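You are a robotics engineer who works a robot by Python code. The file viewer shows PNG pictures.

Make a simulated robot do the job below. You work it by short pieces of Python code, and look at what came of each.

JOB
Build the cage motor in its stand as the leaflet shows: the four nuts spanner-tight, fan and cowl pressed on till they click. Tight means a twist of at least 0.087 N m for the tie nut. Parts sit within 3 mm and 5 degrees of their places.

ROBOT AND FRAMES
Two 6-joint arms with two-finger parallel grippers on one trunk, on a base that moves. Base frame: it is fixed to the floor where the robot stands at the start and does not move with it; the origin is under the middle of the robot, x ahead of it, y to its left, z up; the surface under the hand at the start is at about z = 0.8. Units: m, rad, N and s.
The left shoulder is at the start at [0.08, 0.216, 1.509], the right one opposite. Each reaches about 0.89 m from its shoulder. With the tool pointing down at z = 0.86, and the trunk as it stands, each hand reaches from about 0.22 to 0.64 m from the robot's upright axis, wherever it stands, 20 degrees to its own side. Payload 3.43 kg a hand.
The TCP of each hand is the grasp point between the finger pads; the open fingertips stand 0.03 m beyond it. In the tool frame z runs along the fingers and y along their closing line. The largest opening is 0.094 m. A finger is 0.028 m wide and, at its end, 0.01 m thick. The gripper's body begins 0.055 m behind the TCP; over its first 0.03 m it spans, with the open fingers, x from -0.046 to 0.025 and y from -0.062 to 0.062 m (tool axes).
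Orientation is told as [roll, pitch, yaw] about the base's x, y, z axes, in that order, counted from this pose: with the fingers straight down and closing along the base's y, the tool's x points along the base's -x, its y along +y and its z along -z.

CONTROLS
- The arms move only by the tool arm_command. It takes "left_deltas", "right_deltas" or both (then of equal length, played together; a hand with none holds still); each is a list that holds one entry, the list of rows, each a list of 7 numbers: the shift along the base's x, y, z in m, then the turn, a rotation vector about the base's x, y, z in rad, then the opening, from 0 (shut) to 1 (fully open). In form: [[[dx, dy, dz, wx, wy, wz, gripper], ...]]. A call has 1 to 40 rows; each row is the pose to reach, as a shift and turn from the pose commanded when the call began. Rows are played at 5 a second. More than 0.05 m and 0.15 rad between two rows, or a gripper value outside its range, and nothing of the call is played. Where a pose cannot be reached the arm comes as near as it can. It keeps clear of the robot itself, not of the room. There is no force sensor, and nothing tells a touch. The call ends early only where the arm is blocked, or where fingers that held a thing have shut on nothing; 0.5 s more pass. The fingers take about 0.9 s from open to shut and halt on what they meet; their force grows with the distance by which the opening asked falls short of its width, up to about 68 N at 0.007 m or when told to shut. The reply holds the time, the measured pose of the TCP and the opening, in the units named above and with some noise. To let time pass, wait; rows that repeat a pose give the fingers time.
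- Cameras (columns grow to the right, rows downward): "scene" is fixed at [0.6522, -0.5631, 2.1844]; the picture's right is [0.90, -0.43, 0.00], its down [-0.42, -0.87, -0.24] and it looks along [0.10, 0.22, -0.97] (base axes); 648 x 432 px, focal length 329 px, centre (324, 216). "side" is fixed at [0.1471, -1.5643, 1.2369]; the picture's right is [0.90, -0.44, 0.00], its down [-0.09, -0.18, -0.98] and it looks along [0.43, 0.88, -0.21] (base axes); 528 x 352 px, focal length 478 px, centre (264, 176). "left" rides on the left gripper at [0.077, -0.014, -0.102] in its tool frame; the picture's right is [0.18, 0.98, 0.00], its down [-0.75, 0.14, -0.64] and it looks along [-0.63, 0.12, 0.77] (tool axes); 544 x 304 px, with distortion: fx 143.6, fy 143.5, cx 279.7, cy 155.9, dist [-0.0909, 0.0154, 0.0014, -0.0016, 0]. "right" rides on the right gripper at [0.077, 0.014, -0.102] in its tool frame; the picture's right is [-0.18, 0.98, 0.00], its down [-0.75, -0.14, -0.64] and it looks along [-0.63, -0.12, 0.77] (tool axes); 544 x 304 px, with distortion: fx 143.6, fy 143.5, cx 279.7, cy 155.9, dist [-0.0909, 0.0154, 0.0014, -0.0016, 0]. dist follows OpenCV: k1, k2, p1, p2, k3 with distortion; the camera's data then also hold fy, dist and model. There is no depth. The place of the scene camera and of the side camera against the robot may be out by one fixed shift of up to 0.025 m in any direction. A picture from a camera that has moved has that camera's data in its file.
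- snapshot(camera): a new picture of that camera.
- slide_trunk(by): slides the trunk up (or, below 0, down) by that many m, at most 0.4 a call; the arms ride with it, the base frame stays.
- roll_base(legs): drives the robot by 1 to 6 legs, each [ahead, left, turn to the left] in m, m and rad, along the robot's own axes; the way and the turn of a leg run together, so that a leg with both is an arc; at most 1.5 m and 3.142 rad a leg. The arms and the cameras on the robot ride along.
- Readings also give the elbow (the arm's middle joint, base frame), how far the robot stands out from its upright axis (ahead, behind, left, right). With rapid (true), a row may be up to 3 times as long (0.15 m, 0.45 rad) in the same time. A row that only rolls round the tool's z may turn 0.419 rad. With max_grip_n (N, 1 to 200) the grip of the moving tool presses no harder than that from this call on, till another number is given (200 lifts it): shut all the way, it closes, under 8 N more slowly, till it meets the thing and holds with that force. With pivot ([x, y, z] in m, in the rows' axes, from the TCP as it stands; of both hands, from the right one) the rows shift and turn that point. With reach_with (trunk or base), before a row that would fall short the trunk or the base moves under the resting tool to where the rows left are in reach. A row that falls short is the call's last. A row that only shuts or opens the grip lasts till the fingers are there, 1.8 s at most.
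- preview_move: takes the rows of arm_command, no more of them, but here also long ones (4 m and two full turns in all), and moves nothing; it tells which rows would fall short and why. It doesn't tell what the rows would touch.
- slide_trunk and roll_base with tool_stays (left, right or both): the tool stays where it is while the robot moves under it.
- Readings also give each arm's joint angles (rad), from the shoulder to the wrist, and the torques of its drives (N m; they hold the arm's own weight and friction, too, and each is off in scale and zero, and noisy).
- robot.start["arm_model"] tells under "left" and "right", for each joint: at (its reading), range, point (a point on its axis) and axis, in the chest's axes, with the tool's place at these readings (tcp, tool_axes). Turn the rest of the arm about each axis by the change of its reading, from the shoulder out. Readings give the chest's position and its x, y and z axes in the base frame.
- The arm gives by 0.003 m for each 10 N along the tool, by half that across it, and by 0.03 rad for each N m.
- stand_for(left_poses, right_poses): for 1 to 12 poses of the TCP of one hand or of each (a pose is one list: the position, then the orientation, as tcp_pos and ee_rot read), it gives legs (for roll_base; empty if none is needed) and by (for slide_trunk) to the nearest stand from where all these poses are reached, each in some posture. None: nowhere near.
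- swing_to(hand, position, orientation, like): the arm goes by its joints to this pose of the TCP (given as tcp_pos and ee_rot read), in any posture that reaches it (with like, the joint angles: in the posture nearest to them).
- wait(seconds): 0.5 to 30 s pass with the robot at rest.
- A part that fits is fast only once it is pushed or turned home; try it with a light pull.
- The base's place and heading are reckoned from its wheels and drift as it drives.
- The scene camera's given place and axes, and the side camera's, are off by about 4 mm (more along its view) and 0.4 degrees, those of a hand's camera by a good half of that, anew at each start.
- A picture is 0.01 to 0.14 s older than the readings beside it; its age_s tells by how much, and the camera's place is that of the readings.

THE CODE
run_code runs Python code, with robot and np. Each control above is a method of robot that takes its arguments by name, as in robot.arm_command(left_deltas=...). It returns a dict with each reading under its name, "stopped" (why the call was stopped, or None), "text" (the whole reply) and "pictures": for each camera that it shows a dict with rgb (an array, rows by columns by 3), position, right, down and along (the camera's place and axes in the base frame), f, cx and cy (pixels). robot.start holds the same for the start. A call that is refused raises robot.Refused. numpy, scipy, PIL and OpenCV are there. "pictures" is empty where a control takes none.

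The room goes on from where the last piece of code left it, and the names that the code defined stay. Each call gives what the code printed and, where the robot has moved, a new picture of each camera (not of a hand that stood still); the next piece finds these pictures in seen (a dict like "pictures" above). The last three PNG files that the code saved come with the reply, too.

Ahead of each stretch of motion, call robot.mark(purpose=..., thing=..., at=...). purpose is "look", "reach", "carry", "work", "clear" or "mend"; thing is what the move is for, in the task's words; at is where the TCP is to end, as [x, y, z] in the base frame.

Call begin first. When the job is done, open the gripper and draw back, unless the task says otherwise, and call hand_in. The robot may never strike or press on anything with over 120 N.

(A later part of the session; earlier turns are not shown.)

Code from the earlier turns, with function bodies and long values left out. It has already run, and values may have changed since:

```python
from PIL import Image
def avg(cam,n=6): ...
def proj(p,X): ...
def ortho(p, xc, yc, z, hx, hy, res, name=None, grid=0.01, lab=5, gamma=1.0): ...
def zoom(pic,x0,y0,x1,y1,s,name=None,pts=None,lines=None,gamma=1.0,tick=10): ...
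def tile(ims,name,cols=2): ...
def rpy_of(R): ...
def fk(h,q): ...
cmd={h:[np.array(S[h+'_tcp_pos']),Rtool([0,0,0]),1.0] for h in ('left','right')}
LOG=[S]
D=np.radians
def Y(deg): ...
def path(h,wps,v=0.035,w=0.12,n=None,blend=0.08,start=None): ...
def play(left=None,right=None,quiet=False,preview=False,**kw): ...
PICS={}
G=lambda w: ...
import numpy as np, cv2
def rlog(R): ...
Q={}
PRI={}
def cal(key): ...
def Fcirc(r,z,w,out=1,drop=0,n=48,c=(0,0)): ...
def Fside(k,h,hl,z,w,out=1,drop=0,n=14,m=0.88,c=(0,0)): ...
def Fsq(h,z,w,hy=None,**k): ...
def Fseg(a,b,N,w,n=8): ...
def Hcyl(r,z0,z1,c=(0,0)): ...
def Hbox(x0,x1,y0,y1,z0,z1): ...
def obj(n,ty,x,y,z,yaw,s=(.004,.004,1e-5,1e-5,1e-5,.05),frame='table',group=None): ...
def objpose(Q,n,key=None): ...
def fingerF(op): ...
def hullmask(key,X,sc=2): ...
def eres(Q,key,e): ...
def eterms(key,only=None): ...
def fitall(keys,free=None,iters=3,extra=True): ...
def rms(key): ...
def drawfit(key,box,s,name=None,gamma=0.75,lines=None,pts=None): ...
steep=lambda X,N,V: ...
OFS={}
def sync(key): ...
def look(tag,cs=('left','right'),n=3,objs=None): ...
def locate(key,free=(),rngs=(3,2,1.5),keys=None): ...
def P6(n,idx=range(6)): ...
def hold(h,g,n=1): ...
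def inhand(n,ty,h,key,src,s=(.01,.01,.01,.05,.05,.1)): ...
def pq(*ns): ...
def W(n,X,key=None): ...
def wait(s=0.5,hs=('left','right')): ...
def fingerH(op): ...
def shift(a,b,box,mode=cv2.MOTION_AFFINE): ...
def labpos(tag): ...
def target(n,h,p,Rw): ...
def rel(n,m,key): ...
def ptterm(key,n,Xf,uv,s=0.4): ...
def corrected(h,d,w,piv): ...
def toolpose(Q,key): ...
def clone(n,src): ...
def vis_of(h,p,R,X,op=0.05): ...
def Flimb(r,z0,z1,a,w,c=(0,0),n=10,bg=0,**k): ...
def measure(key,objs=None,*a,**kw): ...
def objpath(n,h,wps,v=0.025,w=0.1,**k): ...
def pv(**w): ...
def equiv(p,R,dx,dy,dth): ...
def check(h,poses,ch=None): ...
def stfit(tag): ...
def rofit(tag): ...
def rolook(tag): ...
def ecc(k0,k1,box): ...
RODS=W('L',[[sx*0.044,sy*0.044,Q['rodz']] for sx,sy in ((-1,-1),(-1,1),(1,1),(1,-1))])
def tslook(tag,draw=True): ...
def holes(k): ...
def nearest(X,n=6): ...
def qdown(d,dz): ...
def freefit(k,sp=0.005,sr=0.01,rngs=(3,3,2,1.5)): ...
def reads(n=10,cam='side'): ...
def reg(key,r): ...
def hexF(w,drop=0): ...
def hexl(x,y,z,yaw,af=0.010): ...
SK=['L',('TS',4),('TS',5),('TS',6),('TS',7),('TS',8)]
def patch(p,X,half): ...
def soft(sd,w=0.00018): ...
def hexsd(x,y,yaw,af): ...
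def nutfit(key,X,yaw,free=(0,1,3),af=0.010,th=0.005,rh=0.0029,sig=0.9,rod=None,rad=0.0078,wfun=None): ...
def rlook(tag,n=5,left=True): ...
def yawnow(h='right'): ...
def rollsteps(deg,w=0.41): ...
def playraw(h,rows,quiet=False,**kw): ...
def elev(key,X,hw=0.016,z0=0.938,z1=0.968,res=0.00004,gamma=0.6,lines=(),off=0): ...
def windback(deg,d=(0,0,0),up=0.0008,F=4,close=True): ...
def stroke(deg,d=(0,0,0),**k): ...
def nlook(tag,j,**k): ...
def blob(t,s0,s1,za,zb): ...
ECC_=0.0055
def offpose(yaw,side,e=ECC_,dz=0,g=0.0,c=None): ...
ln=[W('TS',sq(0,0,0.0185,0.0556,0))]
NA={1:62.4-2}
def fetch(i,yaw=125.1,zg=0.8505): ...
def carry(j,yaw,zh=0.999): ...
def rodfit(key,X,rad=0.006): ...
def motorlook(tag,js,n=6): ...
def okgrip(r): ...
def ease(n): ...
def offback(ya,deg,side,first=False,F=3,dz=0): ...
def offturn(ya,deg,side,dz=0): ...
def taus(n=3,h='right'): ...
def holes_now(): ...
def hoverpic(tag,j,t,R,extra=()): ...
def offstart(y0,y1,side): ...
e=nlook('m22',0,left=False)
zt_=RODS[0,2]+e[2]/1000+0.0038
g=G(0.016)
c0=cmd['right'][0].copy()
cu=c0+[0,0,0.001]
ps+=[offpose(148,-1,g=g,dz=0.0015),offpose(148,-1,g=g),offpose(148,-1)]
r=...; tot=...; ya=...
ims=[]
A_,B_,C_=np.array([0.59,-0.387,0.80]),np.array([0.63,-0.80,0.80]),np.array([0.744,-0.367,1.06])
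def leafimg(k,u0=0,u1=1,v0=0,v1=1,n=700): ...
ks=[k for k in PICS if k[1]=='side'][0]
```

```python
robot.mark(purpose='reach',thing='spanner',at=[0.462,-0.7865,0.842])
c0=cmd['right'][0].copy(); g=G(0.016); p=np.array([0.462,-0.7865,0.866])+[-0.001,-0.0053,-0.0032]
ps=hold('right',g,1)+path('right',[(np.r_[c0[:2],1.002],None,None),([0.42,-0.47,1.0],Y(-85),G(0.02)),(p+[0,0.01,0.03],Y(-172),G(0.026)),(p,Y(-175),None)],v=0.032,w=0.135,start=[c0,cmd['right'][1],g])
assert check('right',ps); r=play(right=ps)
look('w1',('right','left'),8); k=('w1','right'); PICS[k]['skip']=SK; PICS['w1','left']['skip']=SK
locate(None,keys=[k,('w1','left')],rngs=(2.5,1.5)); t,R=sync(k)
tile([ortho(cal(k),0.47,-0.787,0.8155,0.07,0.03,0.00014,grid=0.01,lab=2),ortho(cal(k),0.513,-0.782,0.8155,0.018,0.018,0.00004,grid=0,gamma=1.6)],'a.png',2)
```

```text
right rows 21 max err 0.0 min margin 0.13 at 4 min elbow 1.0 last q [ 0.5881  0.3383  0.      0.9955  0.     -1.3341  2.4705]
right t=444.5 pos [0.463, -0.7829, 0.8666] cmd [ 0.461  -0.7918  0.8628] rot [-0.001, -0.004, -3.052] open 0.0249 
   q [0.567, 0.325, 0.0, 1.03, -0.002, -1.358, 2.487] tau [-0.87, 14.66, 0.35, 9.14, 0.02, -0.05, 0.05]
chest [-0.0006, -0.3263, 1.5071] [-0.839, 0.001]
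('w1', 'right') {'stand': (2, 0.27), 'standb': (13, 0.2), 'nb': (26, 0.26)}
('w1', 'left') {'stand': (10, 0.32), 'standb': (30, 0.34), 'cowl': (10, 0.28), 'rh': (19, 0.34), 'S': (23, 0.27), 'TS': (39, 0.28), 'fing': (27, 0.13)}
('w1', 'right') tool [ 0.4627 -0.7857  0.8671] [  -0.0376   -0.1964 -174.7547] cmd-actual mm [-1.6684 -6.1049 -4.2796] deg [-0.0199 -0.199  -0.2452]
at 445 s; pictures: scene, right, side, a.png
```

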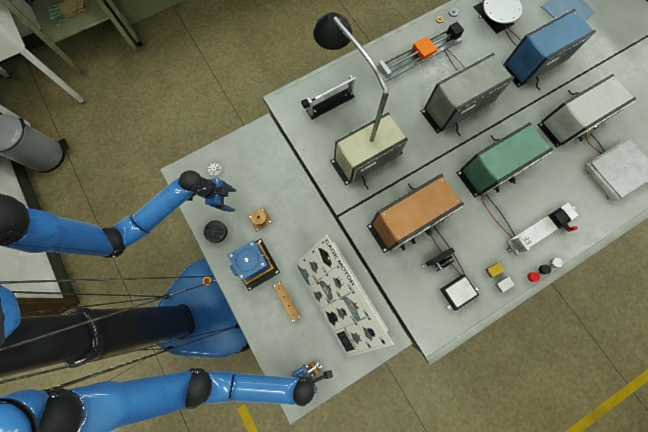

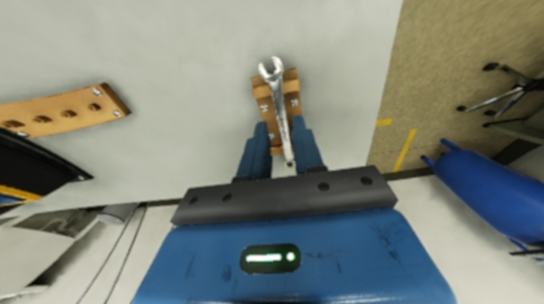

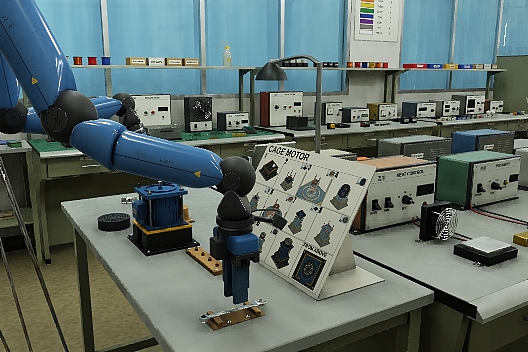

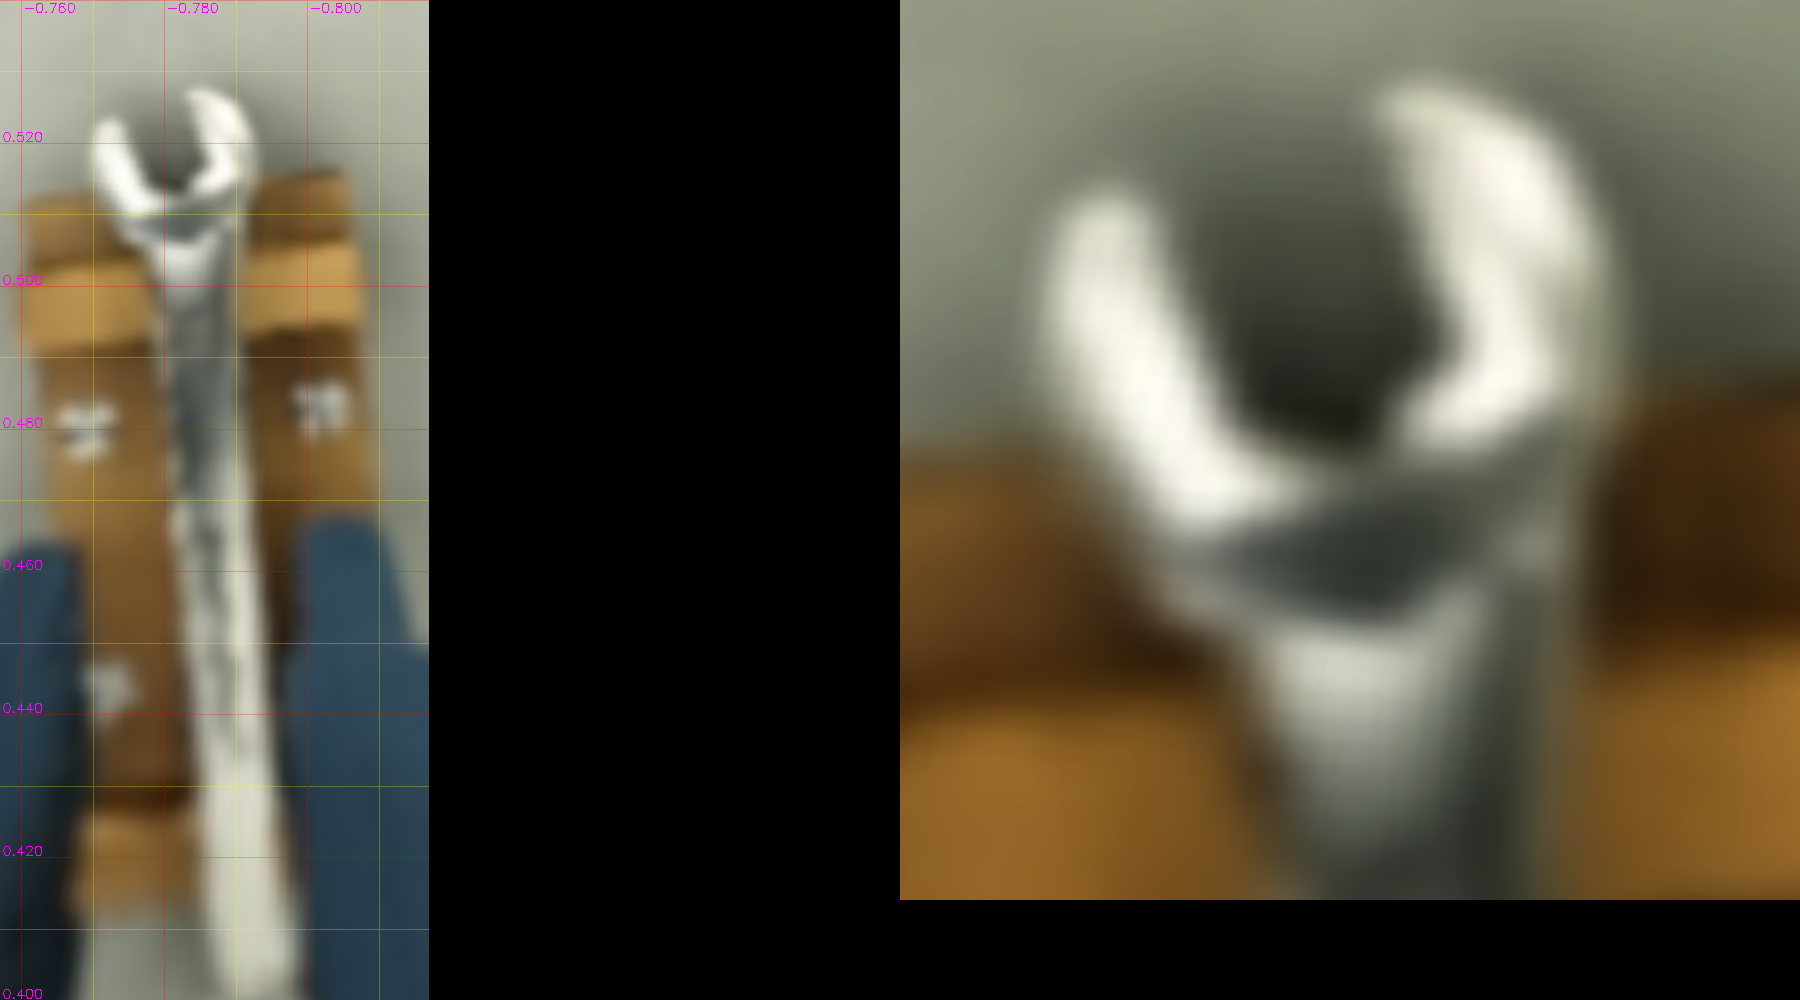

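```python
p=np.array([0.464,-0.7870,0.840])+OFS['right']+[0,0.0003,0.0006]
r=play(right=path('right',[(p,Y(-175.2),None)],v=0.008))
look('w2',('right',),8); k=('w2','right'); PICS[k]['skip']=SK; locate(k,rngs=(2.5,1.5)); t,R=sync(k)
ims=[ortho(cal(k),0.47,-0.787,0.8155,0.07,0.03,0.00014,grid=0.01,lab=2)]
if abs(t[1]+0.787)<0.0015 and abs(t[2]-0.840)<0.0015:
    r=play(right=hold('right',0.0,1),max_grip_n=20)
    look('w3',('right',),8); k=('w3','right'); PICS[k]['skip']=SK; locate(k,rngs=(2.5,1.5)); t,R=sync(k)
    ims.append(ortho(cal(k),0.47,-0.787,0.8155,0.07,0.03,0.00014,grid=0.01,lab=2)); ims.append(ortho(cal(k),0.513,-0.782,0.8162,0.018,0.018,0.00004,grid=0,gamma=1.6))
    SPHOME=[cmd['right'][0].copy(),cmd['right'][1].copy(),t.copy(),R.copy()]
tile(ims,'a.png',3); s5=avg('side',10); zoom(s5,190,280,280,340,14,'b.png')
```

```text
right t=446.8 pos [0.4626, -0.7857, 0.8391] cmd [ 0.4623 -0.7928  0.8363] rot [-0.001, -0.002, -3.049] open 0.0249 
   q [0.569, 0.372, 0.0, 0.867, -0.003, -1.241, 2.484] tau [-0.32, 15.86, 0.58, 8.49, 0.18, -0.09, -0.03]
chest [-0.0008, -0.3263, 1.5071] [-0.839, 0.001]
('w2', 'right') {'standb': (11, 0.17), 'nb': (17, 0.22)}
('w2', 'right') tool [ 0.4628 -0.7871  0.8394] [  -0.0267   -0.1475 -174.6165] cmd-actual mm [-0.4293 -5.6766 -3.1192] deg [-0.0135 -0.1493 -0.5835]
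right t=448.3 pos [0.4631, -0.7851, 0.8401] cmd [ 0.4623 -0.7928  0.8363] rot [-0.001, -0.002, -3.049] open 0.0105 
   q [0.569, 0.372, 0.0, 0.869, -0.002, -1.243, 2.485] tau [-0.56, 15.39, 0.64, 8.3, 0.18, -0.07, 0.0]
chest [-0.0007, -0.3248, 1.5083] [-0.839, 0.001]
('w3', 'right') {'standb': (12, 0.1), 'nb': (18, 0.3)}
('w3', 'right') tool [ 0.463  -0.7863  0.8403] [  -0.0164   -0.1605 -174.6774] cmd-actual mm [-0.6586 -6.544  -3.992 ] deg [-0.0022 -0.1613 -0.5226]
at 448 s; pictures: scene, right, side, b.png
```

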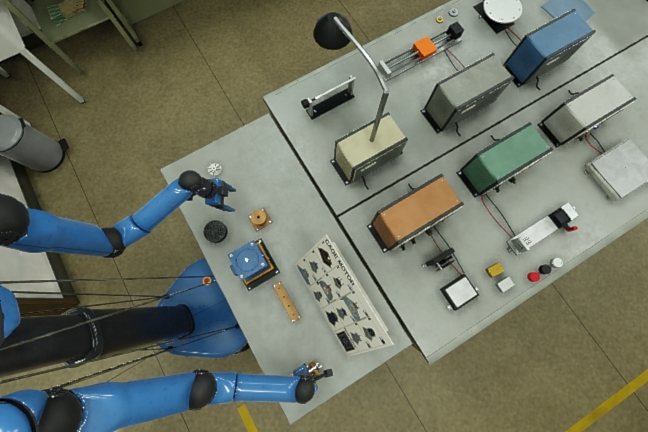

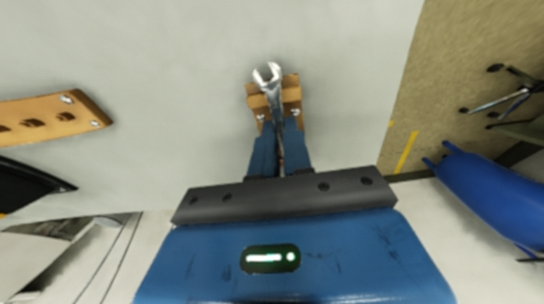

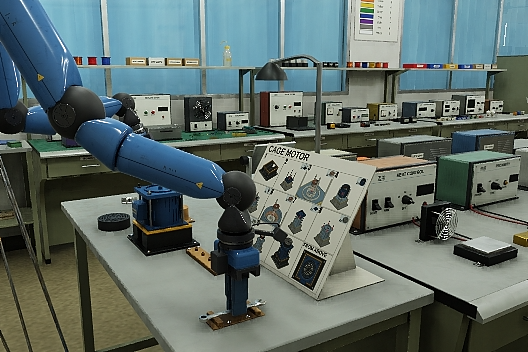

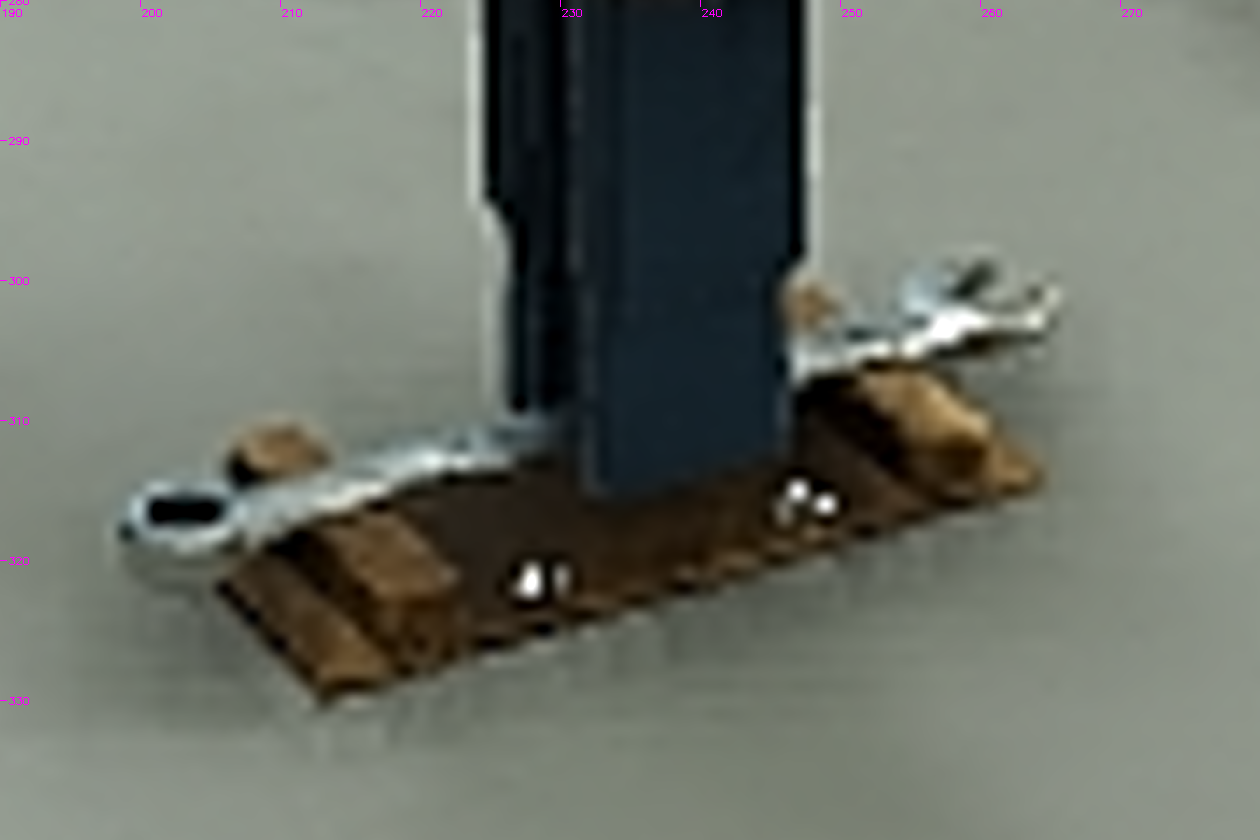

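```python
RODS[:,:2]=RODS[:,:2]*0.5+holes_now()[:,:2]*0.5
JT=np.array([0.056,-0.0008,0.0238]); JA=195.0      # jaw centre (top face) in the tool frame; jaw direction = yaw+JA
def sppose(c,yaw,back=0,z=0.9783,lat=0,g=0.0):
    a=D(yaw+JA); R=Y(yaw); J=np.array(c[:2])-back*np.array([np.cos(a),np.sin(a)])+lat*np.array([-np.sin(a),np.cos(a)])
    return (np.r_[J-(R@JT)[:2],z]+SO,Y(yaw+SY),g)
SO=np.array([-0.0010,-0.0052,-0.0034]); SY=-0.4
robot.mark(purpose='carry',thing='spanner',at=[float(v) for v in sppose(RODS[0],-65.6)[0]-SO])
c0=cmd['right'][0].copy(); p,R,_=sppose(RODS[0],-65.6,0.018,0.983)
ps=path('right',[(c0+[0,0,0.03],None,None),([0.445,-0.56,0.99],Y(-95),None),(p+[0,0,0.013],R,None),(p,None,None)],v=0.03,w=0.125)
assert check('right',ps); r=play(right=ps)
def toolortho(k,zt=0.0238,xc=0.056,h=0.02,res=0.00005,gamma=1.3,lines=()):
    p=cal(k); t,R=toolpose(Q,k); n=int(2*h/res); a=h-np.arange(n)*res
    X=np.stack(list(np.meshgrid(xc+a,-a,indexing='ij'))+[np.full((n,n),zt)],-1); u=proj(p,X@R.T+t).astype(np.float32)
    im=(255*(cv2.remap(p['rgb'],u[...,0],u[...,1],cv2.INTER_CUBIC)/255.)**gamma).astype(np.uint8); C=R.T@(p['position']-t); cols=[(255,0,0),(0,255,0),(255,0,255),(0,255,255)]
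    for i,L in enumerate(lines):
        L=np.array(L); L=C+(L-C)*((zt-C[2])/(L[:,2]-C[2]))[:,None]; uv=np.stack([(L[:,1]+h)/res,(xc+h-L[:,0])/res],1); cv2.polylines(im,[(uv*16).round().astype(np.int32)],False,cols[i%4],1,cv2.LINE_AA,4)
    return im
def jawline():
    a=-D(JA-180); d=np.array([np.cos(a),np.sin(a),0]); n=np.array([-d[1],d[0],0]); w=0.0052
    return np.array([JT+d*x+n*y for x,y in ((0.008,w),(-0.003,w),(-0.006,0),(-0.003,-w),(0.008,-w))])
t,R=motorlook('w4',(),n=8); k=('w4','right')
tile([toolortho(('w3','right'),lines=[jawline()]),toolortho(k,xc=0.064,lines=[jawline(),(hexl(*RODS[0,:2],0.954,D(NA[0]))-t)@R])],'a.png',2)
zoom(cal(('w4','left')),0,85,180,175,8,'b.png',gamma=0.8)
```

```text
right rows 20 max err 0.0 min margin 0.166 at 16 min elbow 0.88 last q [-0.3008  0.0527  0.      1.7468  0.0002 -1.7998  1.457 ]
right t=452.7 pos [0.4383, -0.42, 0.982] cmd [ 0.4376 -0.4286  0.9796] rot [0.0, -0.003, -1.149] open 0.0104 
   q [-0.325, 0.065, 0.0, 1.745, -0.003, -1.808, 1.475] tau [0.25, 10.82, 0.41, 10.33, 0.2, -0.14, 0.02]
chest [-0.0004, -0.325, 1.5083] [-0.839, 0.001]
('w4', 'right') {'standb': (13, 0.24), 'nb': (5, 0.17), 'TS': (24, 0.17)}
('w4', 'left') {'stand': (10, 0.29), 'standb': (30, 0.31), 'cowl': (10, 0.21), 'rh': (19, 0.32), 'TS': (40, 0.3), 'fing': (27, 0.13)}
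('w4', 'right') tool [ 0.4378 -0.4229  0.9829] [  0.041   -0.1932 -65.7339] cmd-actual mm [-0.1667 -5.7466 -3.2542] deg [ 0.1595  0.1164 -0.2662]

 TS [ 0.444  -0.3119  0.1304 -0.0051  0.003   0.0891] yaw 5.11 +- [0.0001 0.0002 0.0003 0.004  0.0044 0.0019] 
holes-RODS [[0.8, -0.7, -11.1], [0.0, -0.7, -11.5], [-0.0, -0.1, -11.8], [0.7, 0.0, -11.4]]
at 453 s; pictures: scene, right, side, a.png, b.png
```

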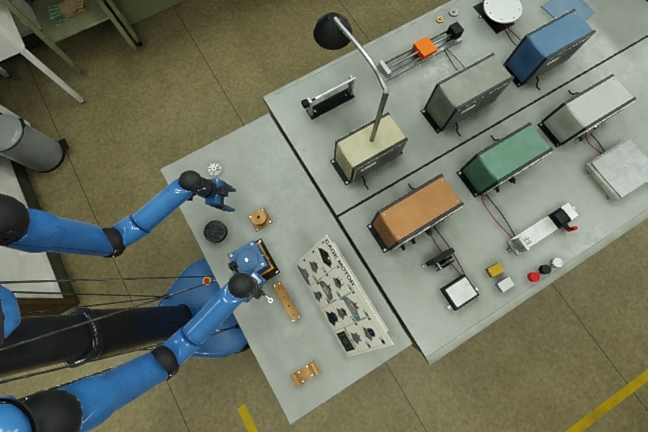

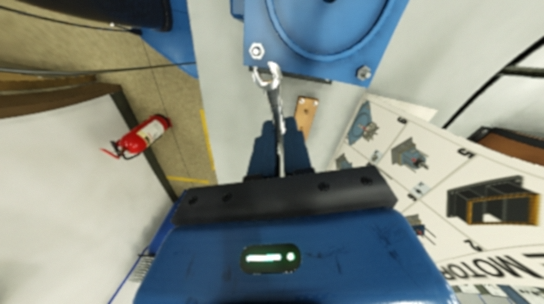

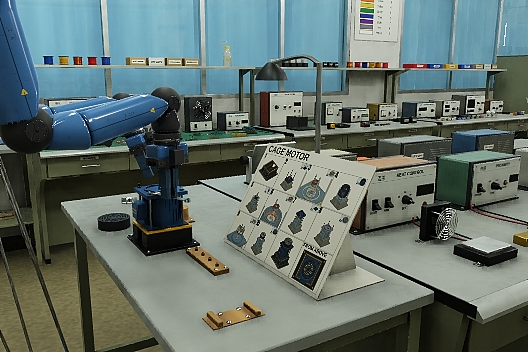

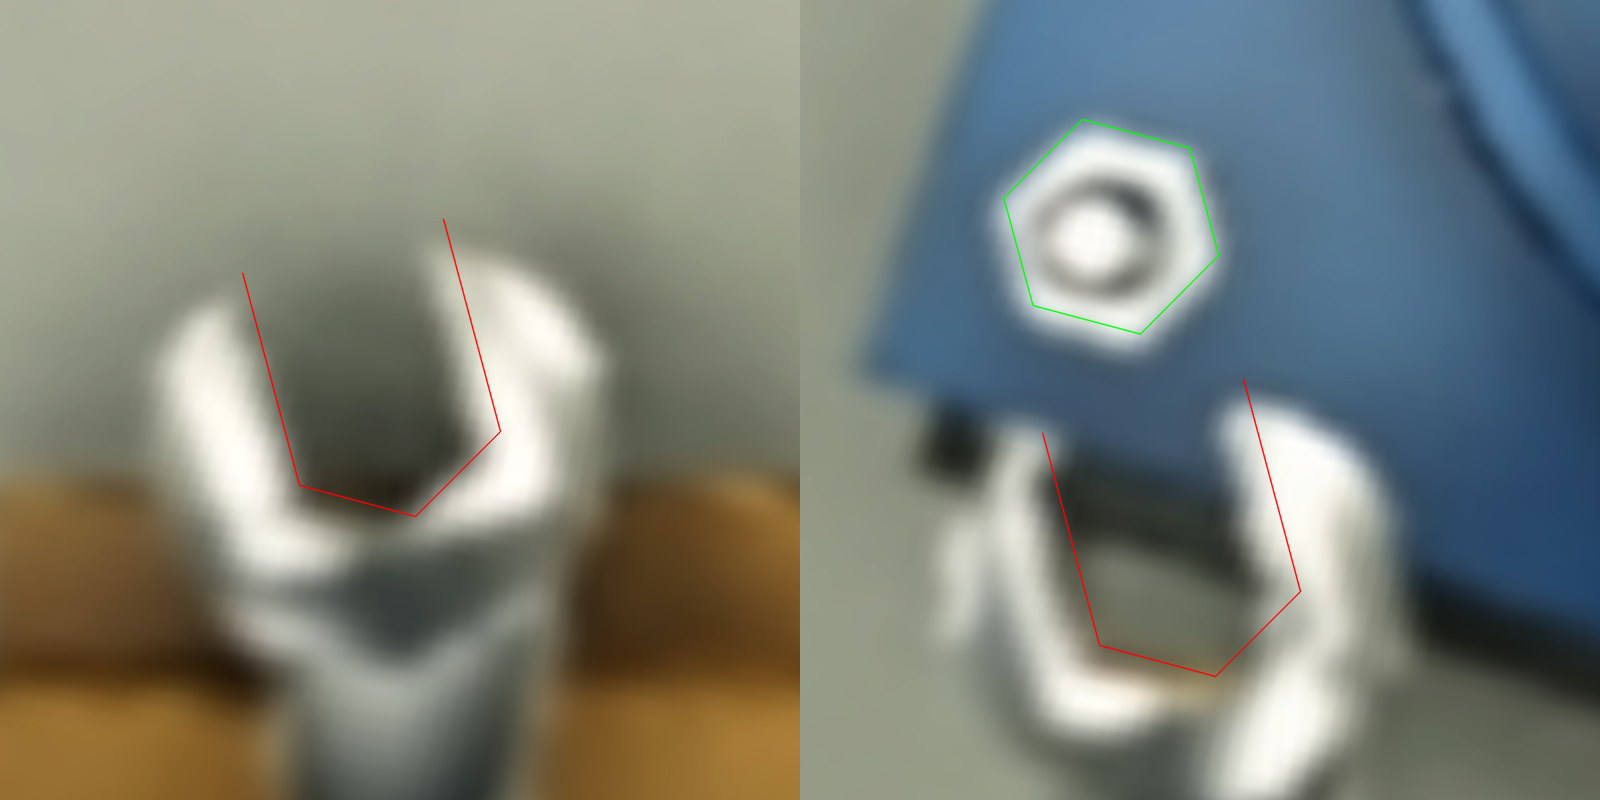

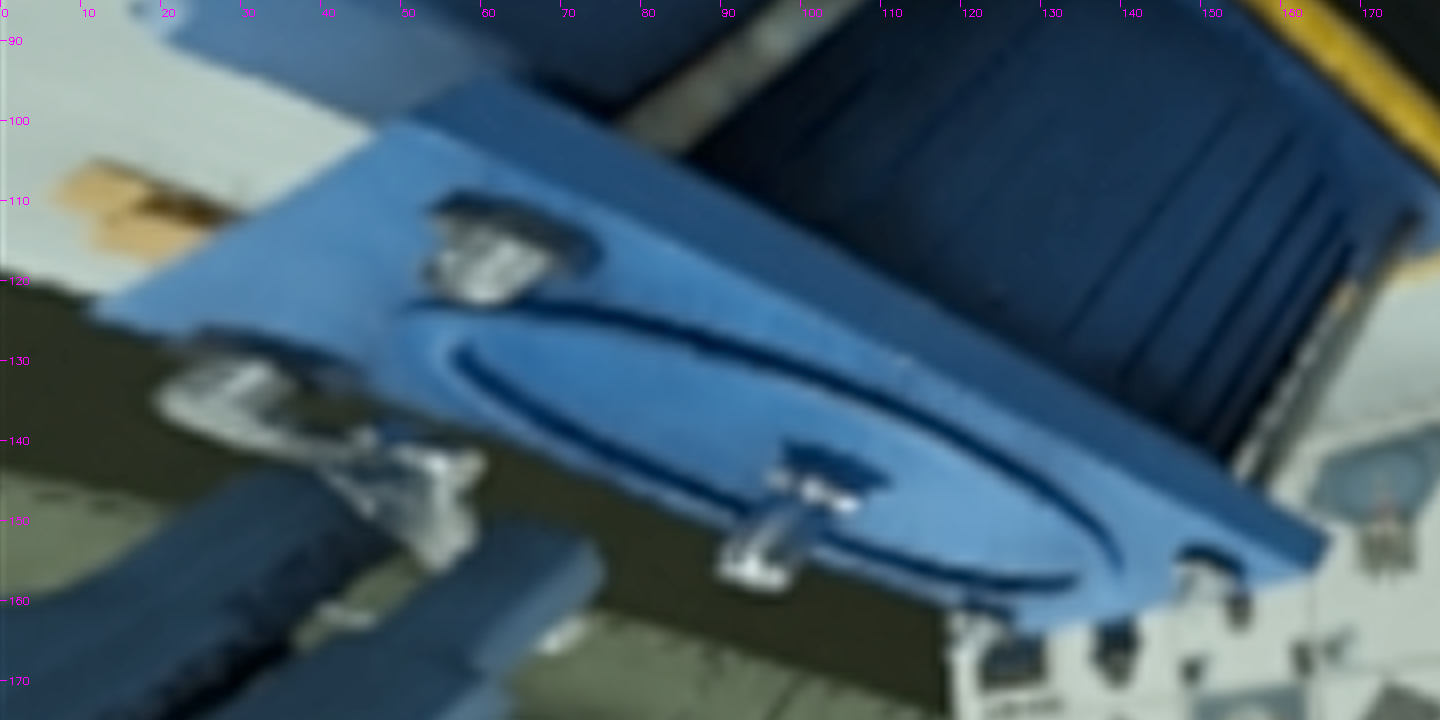

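```python
JT=np.array([0.0553,-0.0012,0.0238]); k=('w4','right'); t,R=toolpose(Q,k)
def nutnow(k,j,z=0.954,**kw):
    o=nutfit(k,np.r_[RODS[j,:2],z],D(NA[j]),rod=0.9612,free=(0,1,3),af=0.0104,sig=0.95,**kw); print(k,'nut',j,((o['X']-RODS[j])[:2]*1000).round(2),'angle',round(np.degrees(o['yaw']),1),'was',round(NA[j],1),round(o['rms'],2)); return o
os_=[nutnow(k,0),nutnow(('m29','right'),1),nutnow(('m251','right'),1),nutnow(('m21','right'),2),nutnow(('m21','right'),3),nutnow(('m16','right'),3)]
tile([o['vis'] for o in os_],'b.png',6)
Jw=t+R@JT; top=jawline()@R.T+t
tile([elev(('w4','left'),Jw,hw=0.025,z0=0.945,z1=0.975,res=0.00005,lines=l) for l in ((),[top,top-[0,0,0.0045]])],'a.png',1); print(Jw)
```

```text
('w4', 'right') nut 0 [ 0.19 -0.53] angle -51.4 was -50.6 0.2
('m29', 'right') nut 1 [ 0.26 -0.46] angle 62.8 was 60.4 0.23
('m251', 'right') nut 1 [-0.3  -1.01] angle 63.6 was 60.4 0.22
('m21', 'right') nut 2 [-0.59 -0.27] angle -44.3 was -47.7 0.36
('m21', 'right') nut 3 [-0.45 -0.45] angle -133.0 was -132.8 0.17
('m16', 'right') nut 3 [-0.52 -0.06] angle -132.8 was -132.8 0.26
[ 0.414  -0.373   0.9589]
at 453 s; pictures: b.png, a.png
```

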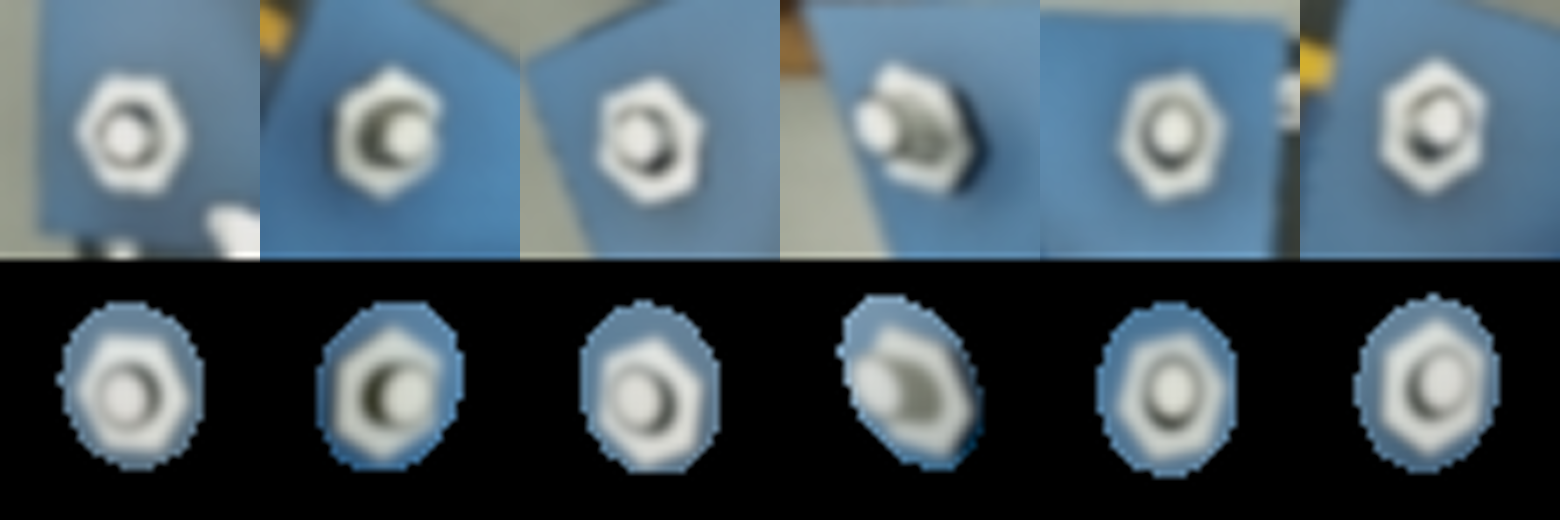

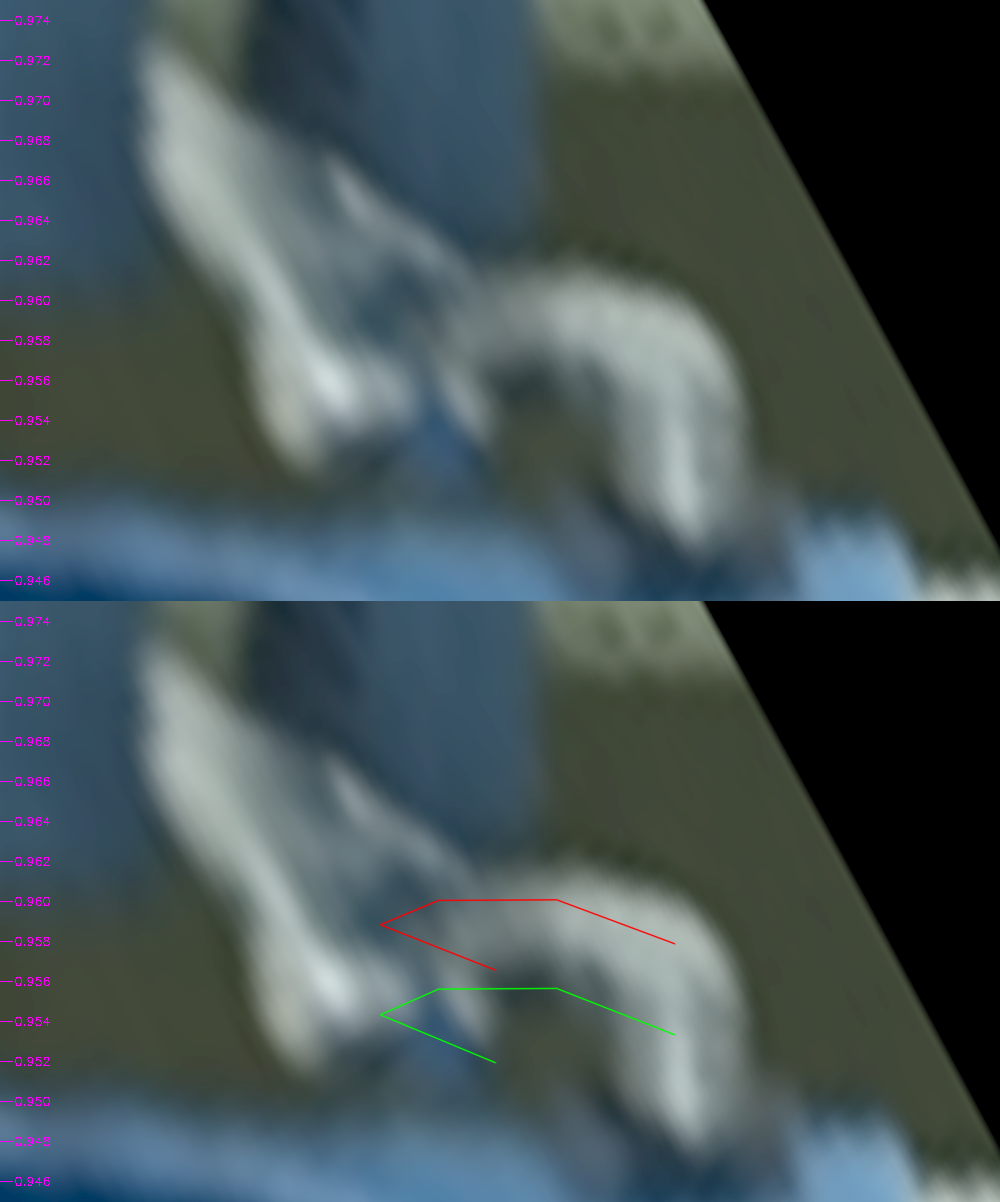

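```python
NA.update({0:-51.4,1:63.2,2:-45.0,3:-132.9}); RODS[0,:2]=os_[0]['X'][:2]
def jawerr(k,c):
    t,R=toolpose(Q,k); J=t+R@JT; a=rpy_of(R)[2]+D(JA); d=np.array([np.cos(a),np.sin(a)]); n=np.array([-d[1],d[0]]); e=J[:2]-np.array(c[:2])
    return -e@d,e@n,np.degrees(a),J[2]-0.0046
def splook(tag,j,fit=True,n=6,upd=True):
    global SO,SY
    look(tag,('right',),n); k=(tag,'right'); PICS[k]['skip']=SK+['S']
    for i in (0,1,5): PRI['TS'+str(i)]=(Q['TS'+str(i)],(.0006,.0006,0,0,0,.008)[i])
    locate(k,free=P6('TS',(0,1,5)),rngs=(2.5,1.5)); t,R=sync(k)
    if fit:
        o=nutnow(k,j,rad=0.0072); c=o['X']; an=np.degrees(o['yaw'])
    else:
        o=nutfit(k,np.r_[RODS[j,:2],0.954],D(NA[j]),rod=0.9612,free=(0,1),af=0.0104,sig=0.95,rad=0.0042); c=o['X']; an=NA[j]; print('nut moved',((c-RODS[j])[:2]*1000).round(2))
    b,l,a,zb=jawerr(k,c); print('back %.2f lat %.2f mm, jaw-nut angle %.1f, head bottom %.4f, jaw dir %.1f'%(b*1000,l*1000,(a-an+30)%60-30,zb,a))
    RODS[j,:2]=c[:2]; NA[j]=an
    if upd: SO=OFS['right'].copy(); SY=np.degrees(rlog(cmd['right'][1]@R.T))[2]
    return toolortho(k,xc=0.058,h=0.016,res=0.00005,lines=[jawline(),(hexl(*c[:2],0.954,D(an))-t)@R]),toolortho(k,xc=0.058,h=0.016,res=0.00005,gamma=2.0)
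SO=OFS['right'].copy(); SY=-0.3; ya=NA[0]-15
p,R,_=sppose(RODS[0],ya,0.0115,0.9787); p1=sppose(RODS[0],ya,0.016,0.9787)[0]
r=play(right=path('right',[(p1,R,None),(p,R,None)],v=0.003))
tile(splook('w5',0),'a.png')
```

```text
right t=453.9 pos [0.4338, -0.4166, 0.9782] cmd [ 0.4338 -0.4243  0.9754] rot [-0.001, -0.002, -1.158] open 0.0104 
   q [-0.339, 0.058, 0.0, 1.74, -0.003, -1.796, 1.499] tau [-0.56, 10.21, 0.43, 10.31, 0.12, -0.13, 0.06]
chest [-0.0004, -0.3248, 1.5083] [-0.839, 0.001]
('w5', 'right') {'nb': (5, 0.37), 'TS': (25, 0.17)}
('w5', 'right') tool [ 0.4337 -0.4184  0.9787] [  0.0399  -0.1817 -66.2806] cmd-actual mm [ 0.1285 -5.9161 -3.2361] deg [ 0.1507  0.1091 -0.4194]
('w5', 'right') nut 0 [-0.47 -0.03] angle -53.0 was -51.4 0.26
back 11.50 lat -0.13 mm, jaw-nut angle 1.8, head bottom 0.9501, jaw dir 128.7
at 454 s; pictures: scene, right, side, a.png
```

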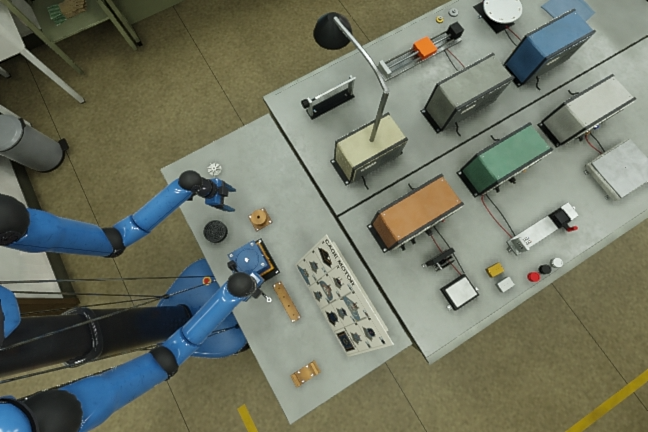

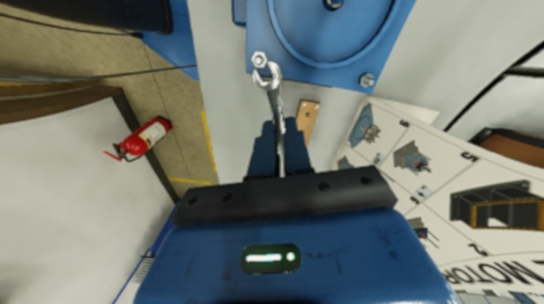

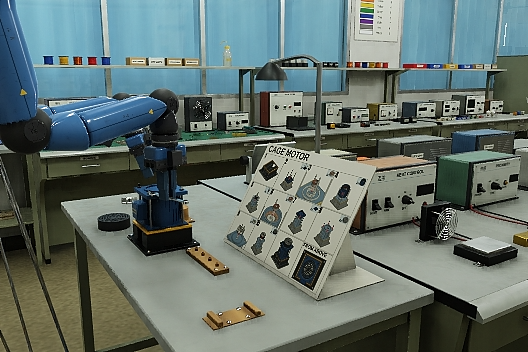

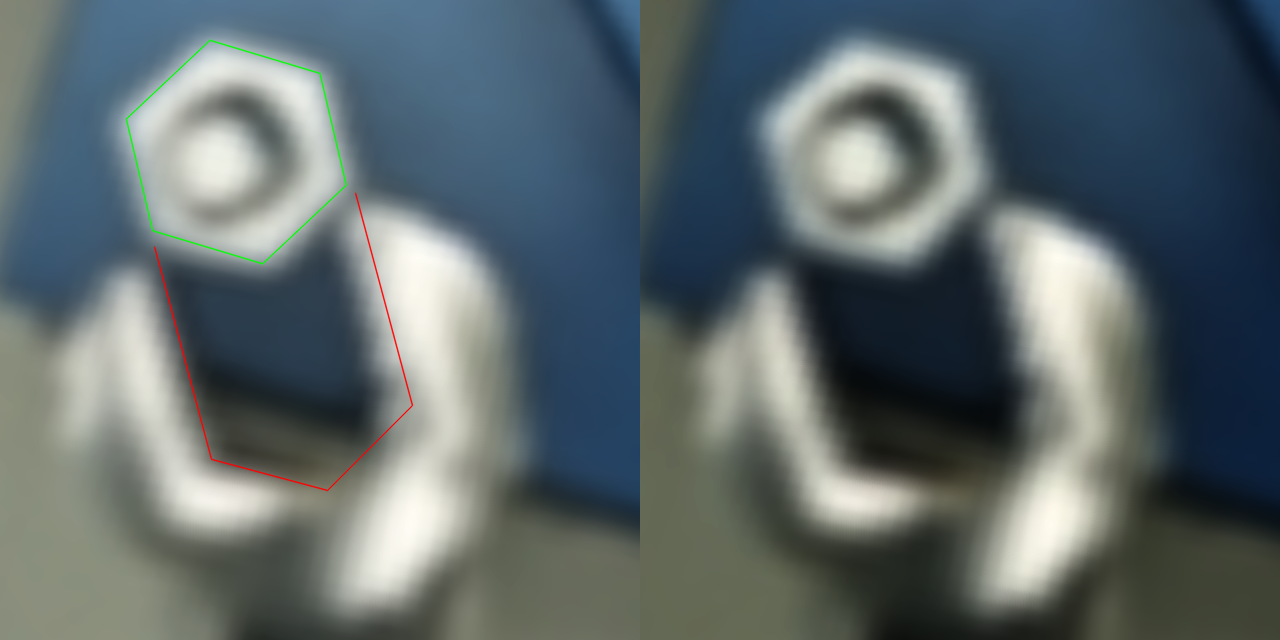

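```python
def wrench(j,r=None,tau=None):
    r=r or LOG[-1]; q=r['right_joint angles']; tau=np.array(r['right_joint torques'] if tau is None else tau[:7])-[-0.3,0,0,0,0.11,-0.11,0.03]
    p0,R_,_=fk('right',q); J0=p0+R_@JT; rows=[]
    for i in (0,4,5,6):
        q2=np.array(q,float); q2[i]+=1e-5; p,R2,_=fk('right',q2); rows.append(np.r_[((p+R2@JT-J0)/1e-5)[:2],rlog(R2@R_.T)[2]/1e-5])
    w=1/np.array([0.55,0.09,0.09,0.035]); x=np.linalg.lstsq(np.array(rows)*w[:,None],tau[[0,4,5,6]]*w,rcond=None)[0]
    a=r['right_ee_rot'][2]+D(JA); d=np.array([np.cos(a),np.sin(a)])
    print('   push along jaw %.1f N, sideways %.1f N, clockwise twist on the nut %.3f N m, opening %.4f'%(x[:2]@d,x[:2]@[-d[1],d[0]],-x[2],r['right_opening'])); return x[:2]@d,x[:2]@[-d[1],d[0]],-x[2]
wrench(0)
robot.mark(purpose='work',thing='tie nut',at=[float(v) for v in sppose(RODS[0],-67)[0]-SO])
ya=-67.2; p,R,_=sppose(RODS[0],ya,0.0008,0.9787)
r=play(right=path('right',[(p,R,None)],v=0.003)); wrench(0)
tile(splook('w6',0,fit=False,upd=False),'a.png')
```

```text
push along jaw 0.1 N, sideways 0.0 N, clockwise twist on the nut 0.034 N m, opening 0.0104
right t=455.3 pos [0.4318, -0.4137, 0.9794] cmd [ 0.4262 -0.4165  0.9755] rot [0.007, -0.015, -1.183] open 0.0105 
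   q [-0.36, 0.047, 0.0, 1.758, -0.017, -1.796, 1.541] tau [-8.55, 7.08, 0.7, 7.79, 3.12, -1.13, -0.13]
chest [0.0021, -0.3286, 1.5072] [-0.839, 0.001]
   push along jaw 14.5 N, sideways 0.3 N, clockwise twist on the nut 0.039 N m, opening 0.0105
('w6', 'right') {'nb': (5, 0.16), 'TS': (26, 0.12)}
('w6', 'right') tool [ 0.4314 -0.4158  0.9793] [  0.4131  -0.8201 -67.6646] cmd-actual mm [-5.1365 -0.6274 -3.8122] deg [0.6013 0.6939 0.0422]
nut moved [0.31 0.76]
back 9.10 lat -0.79 mm, jaw-nut angle 0.4, head bottom 0.9501, jaw dir 127.3
at 455 s; pictures: scene, side, a.png
```

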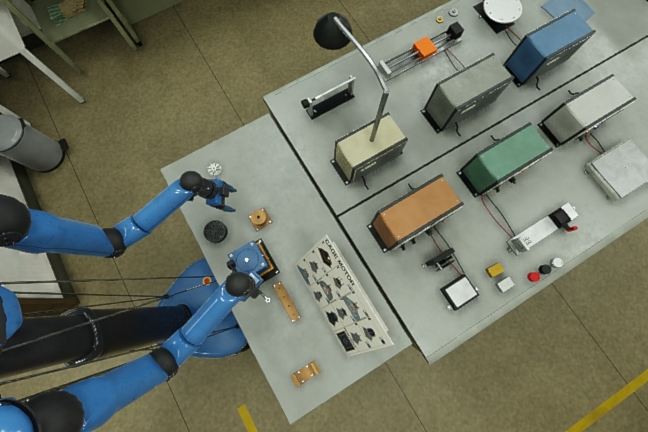

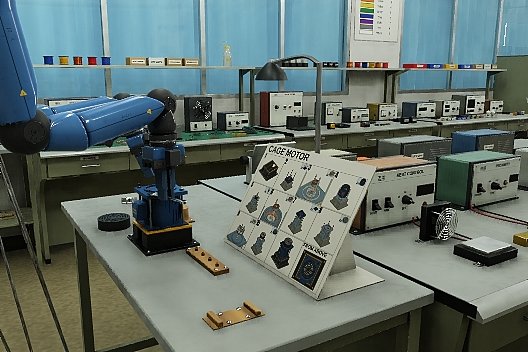

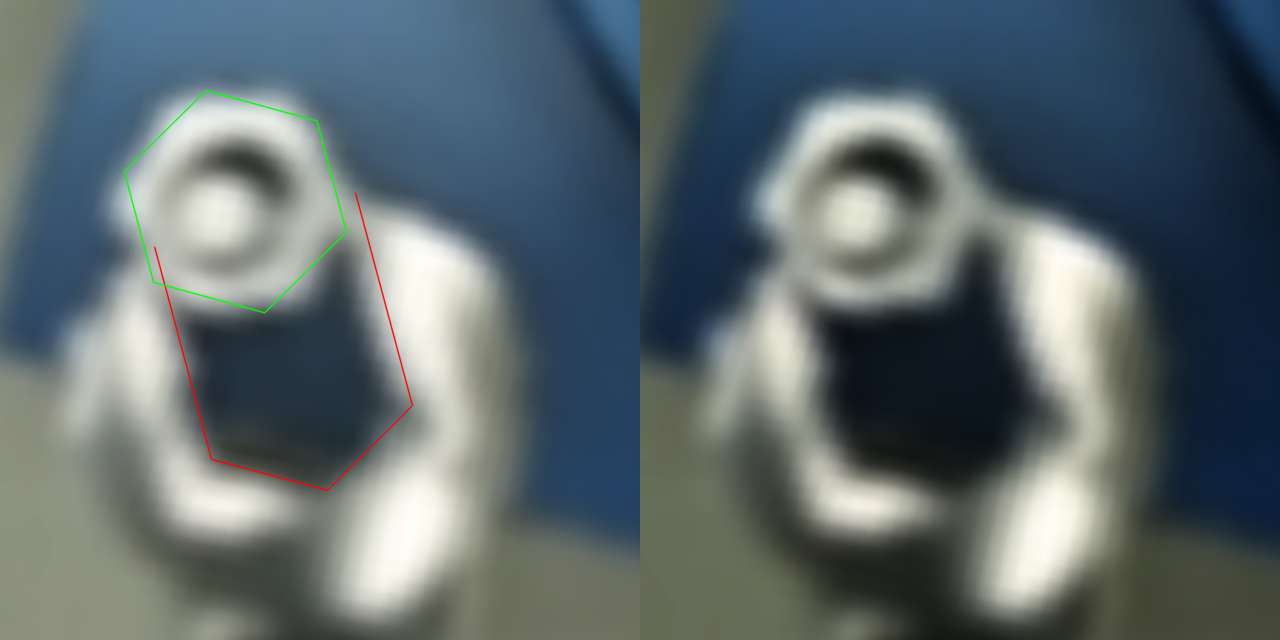

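```python
robot.mark(purpose='mend',thing='spanner',at=[float(v) for v in sppose(RODS[0],-52)[0]-SO])
JT=JT+0.00045*np.array([-np.sin(D(15)),-np.cos(D(15)),0]); print(JT)
NA[0]=-37.0; ya=-52.0
p0=sppose(RODS[0],-67.2,0.012,0.9790); p1=sppose(RODS[0],ya,0.0135,0.9842)
r=play(right=path('right',[(p0[0],None,None),(p1[0],p1[1],None)],v=0.006),max_grip_n=45); wrench(0)
tile(splook('w7',0),'a.png')
```

```text
[ 0.0552 -0.0016  0.0238]
right t=457.1 pos [0.4496, -0.4059, 0.9833] cmd [ 0.4495 -0.4152  0.981 ] rot [-0.001, -0.001, -0.911] open 0.0101 
   q [-0.347, 0.106, 0.0, 1.7, -0.002, -1.805, 1.26] tau [-0.41, 11.8, 0.39, 10.42, 0.15, -0.27, -0.03]
chest [-0.0009, -0.325, 1.5083] [-0.839, 0.001]
   push along jaw 0.5 N, sideways 0.5 N, clockwise twist on the nut -0.026 N m, opening 0.0101
('w7', 'right') {'nb': (1, 0.14), 'TS': (30, 0.23)}
('w7', 'right') tool [ 0.4493 -0.4081  0.984 ] [  0.0096  -0.1379 -52.0942] cmd-actual mm [ 0.225  -7.0636 -3.0729] deg [ 0.1032  0.092  -0.3253]
('w7', 'right') nut 0 [0.5  0.51] angle -33.3 was -37.0 0.16
back 12.72 lat -0.25 mm, jaw-nut angle -3.8, head bottom 0.9555, jaw dir 142.9
at 457 s; pictures: scene, right, side, a.png
```

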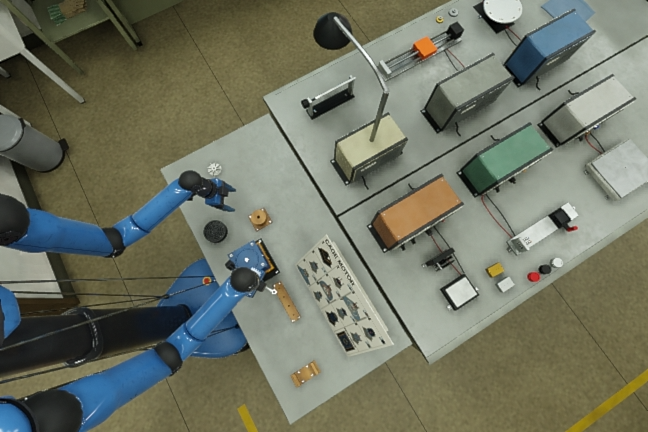

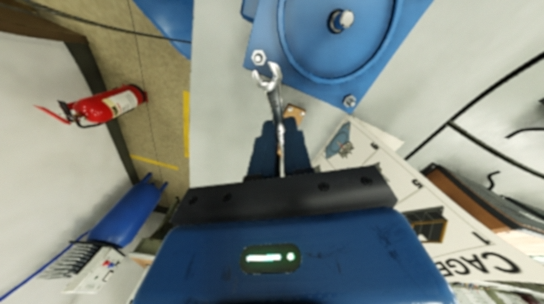

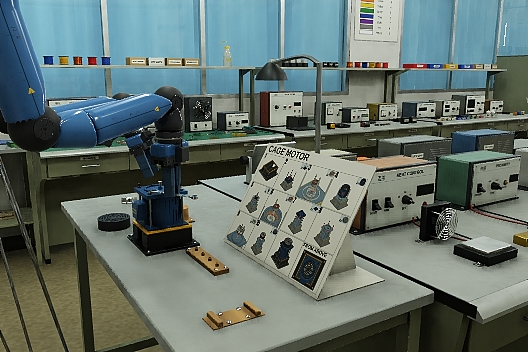

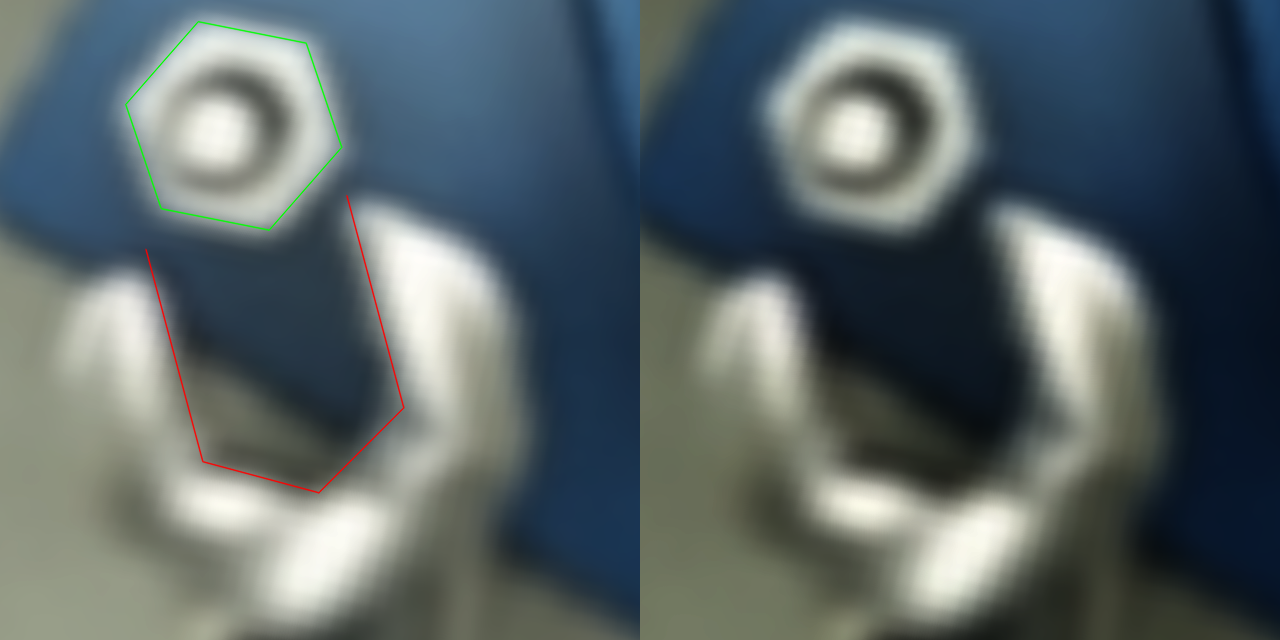

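```python
ims=splook('w8',0); tile(ims,'t.png') if False else None
```

```text
('w8', 'right') {'nb': (1, 0.33), 'TS': (30, 0.19)}
('w8', 'right') tool [ 0.4494 -0.4079  0.984 ] [  0.0153  -0.1334 -52.0951] cmd-actual mm [ 0.1504 -7.2627 -3.0698] deg [ 0.0961  0.0937 -0.3244]
('w8', 'right') nut 0 [0.08 0.2 ] angle -33.7 was -33.3 0.16
back 12.71 lat -0.25 mm, jaw-nut angle -3.4, head bottom 0.9555, jaw dir 142.9
(ims, name, cols=2)
at 457 s; pictures: none, as the robot has not moved
```

```python
tile(ims,'t.png'); Image.fromarray(cv2.resize(PICS['w8','right']['rgb'].astype(np.uint8),None,fx=2.5,fy=2.5,interpolation=cv2.INTER_CUBIC)).save('raw.png')
```

```text
at 457 s; pictures: t.png, raw.png
```

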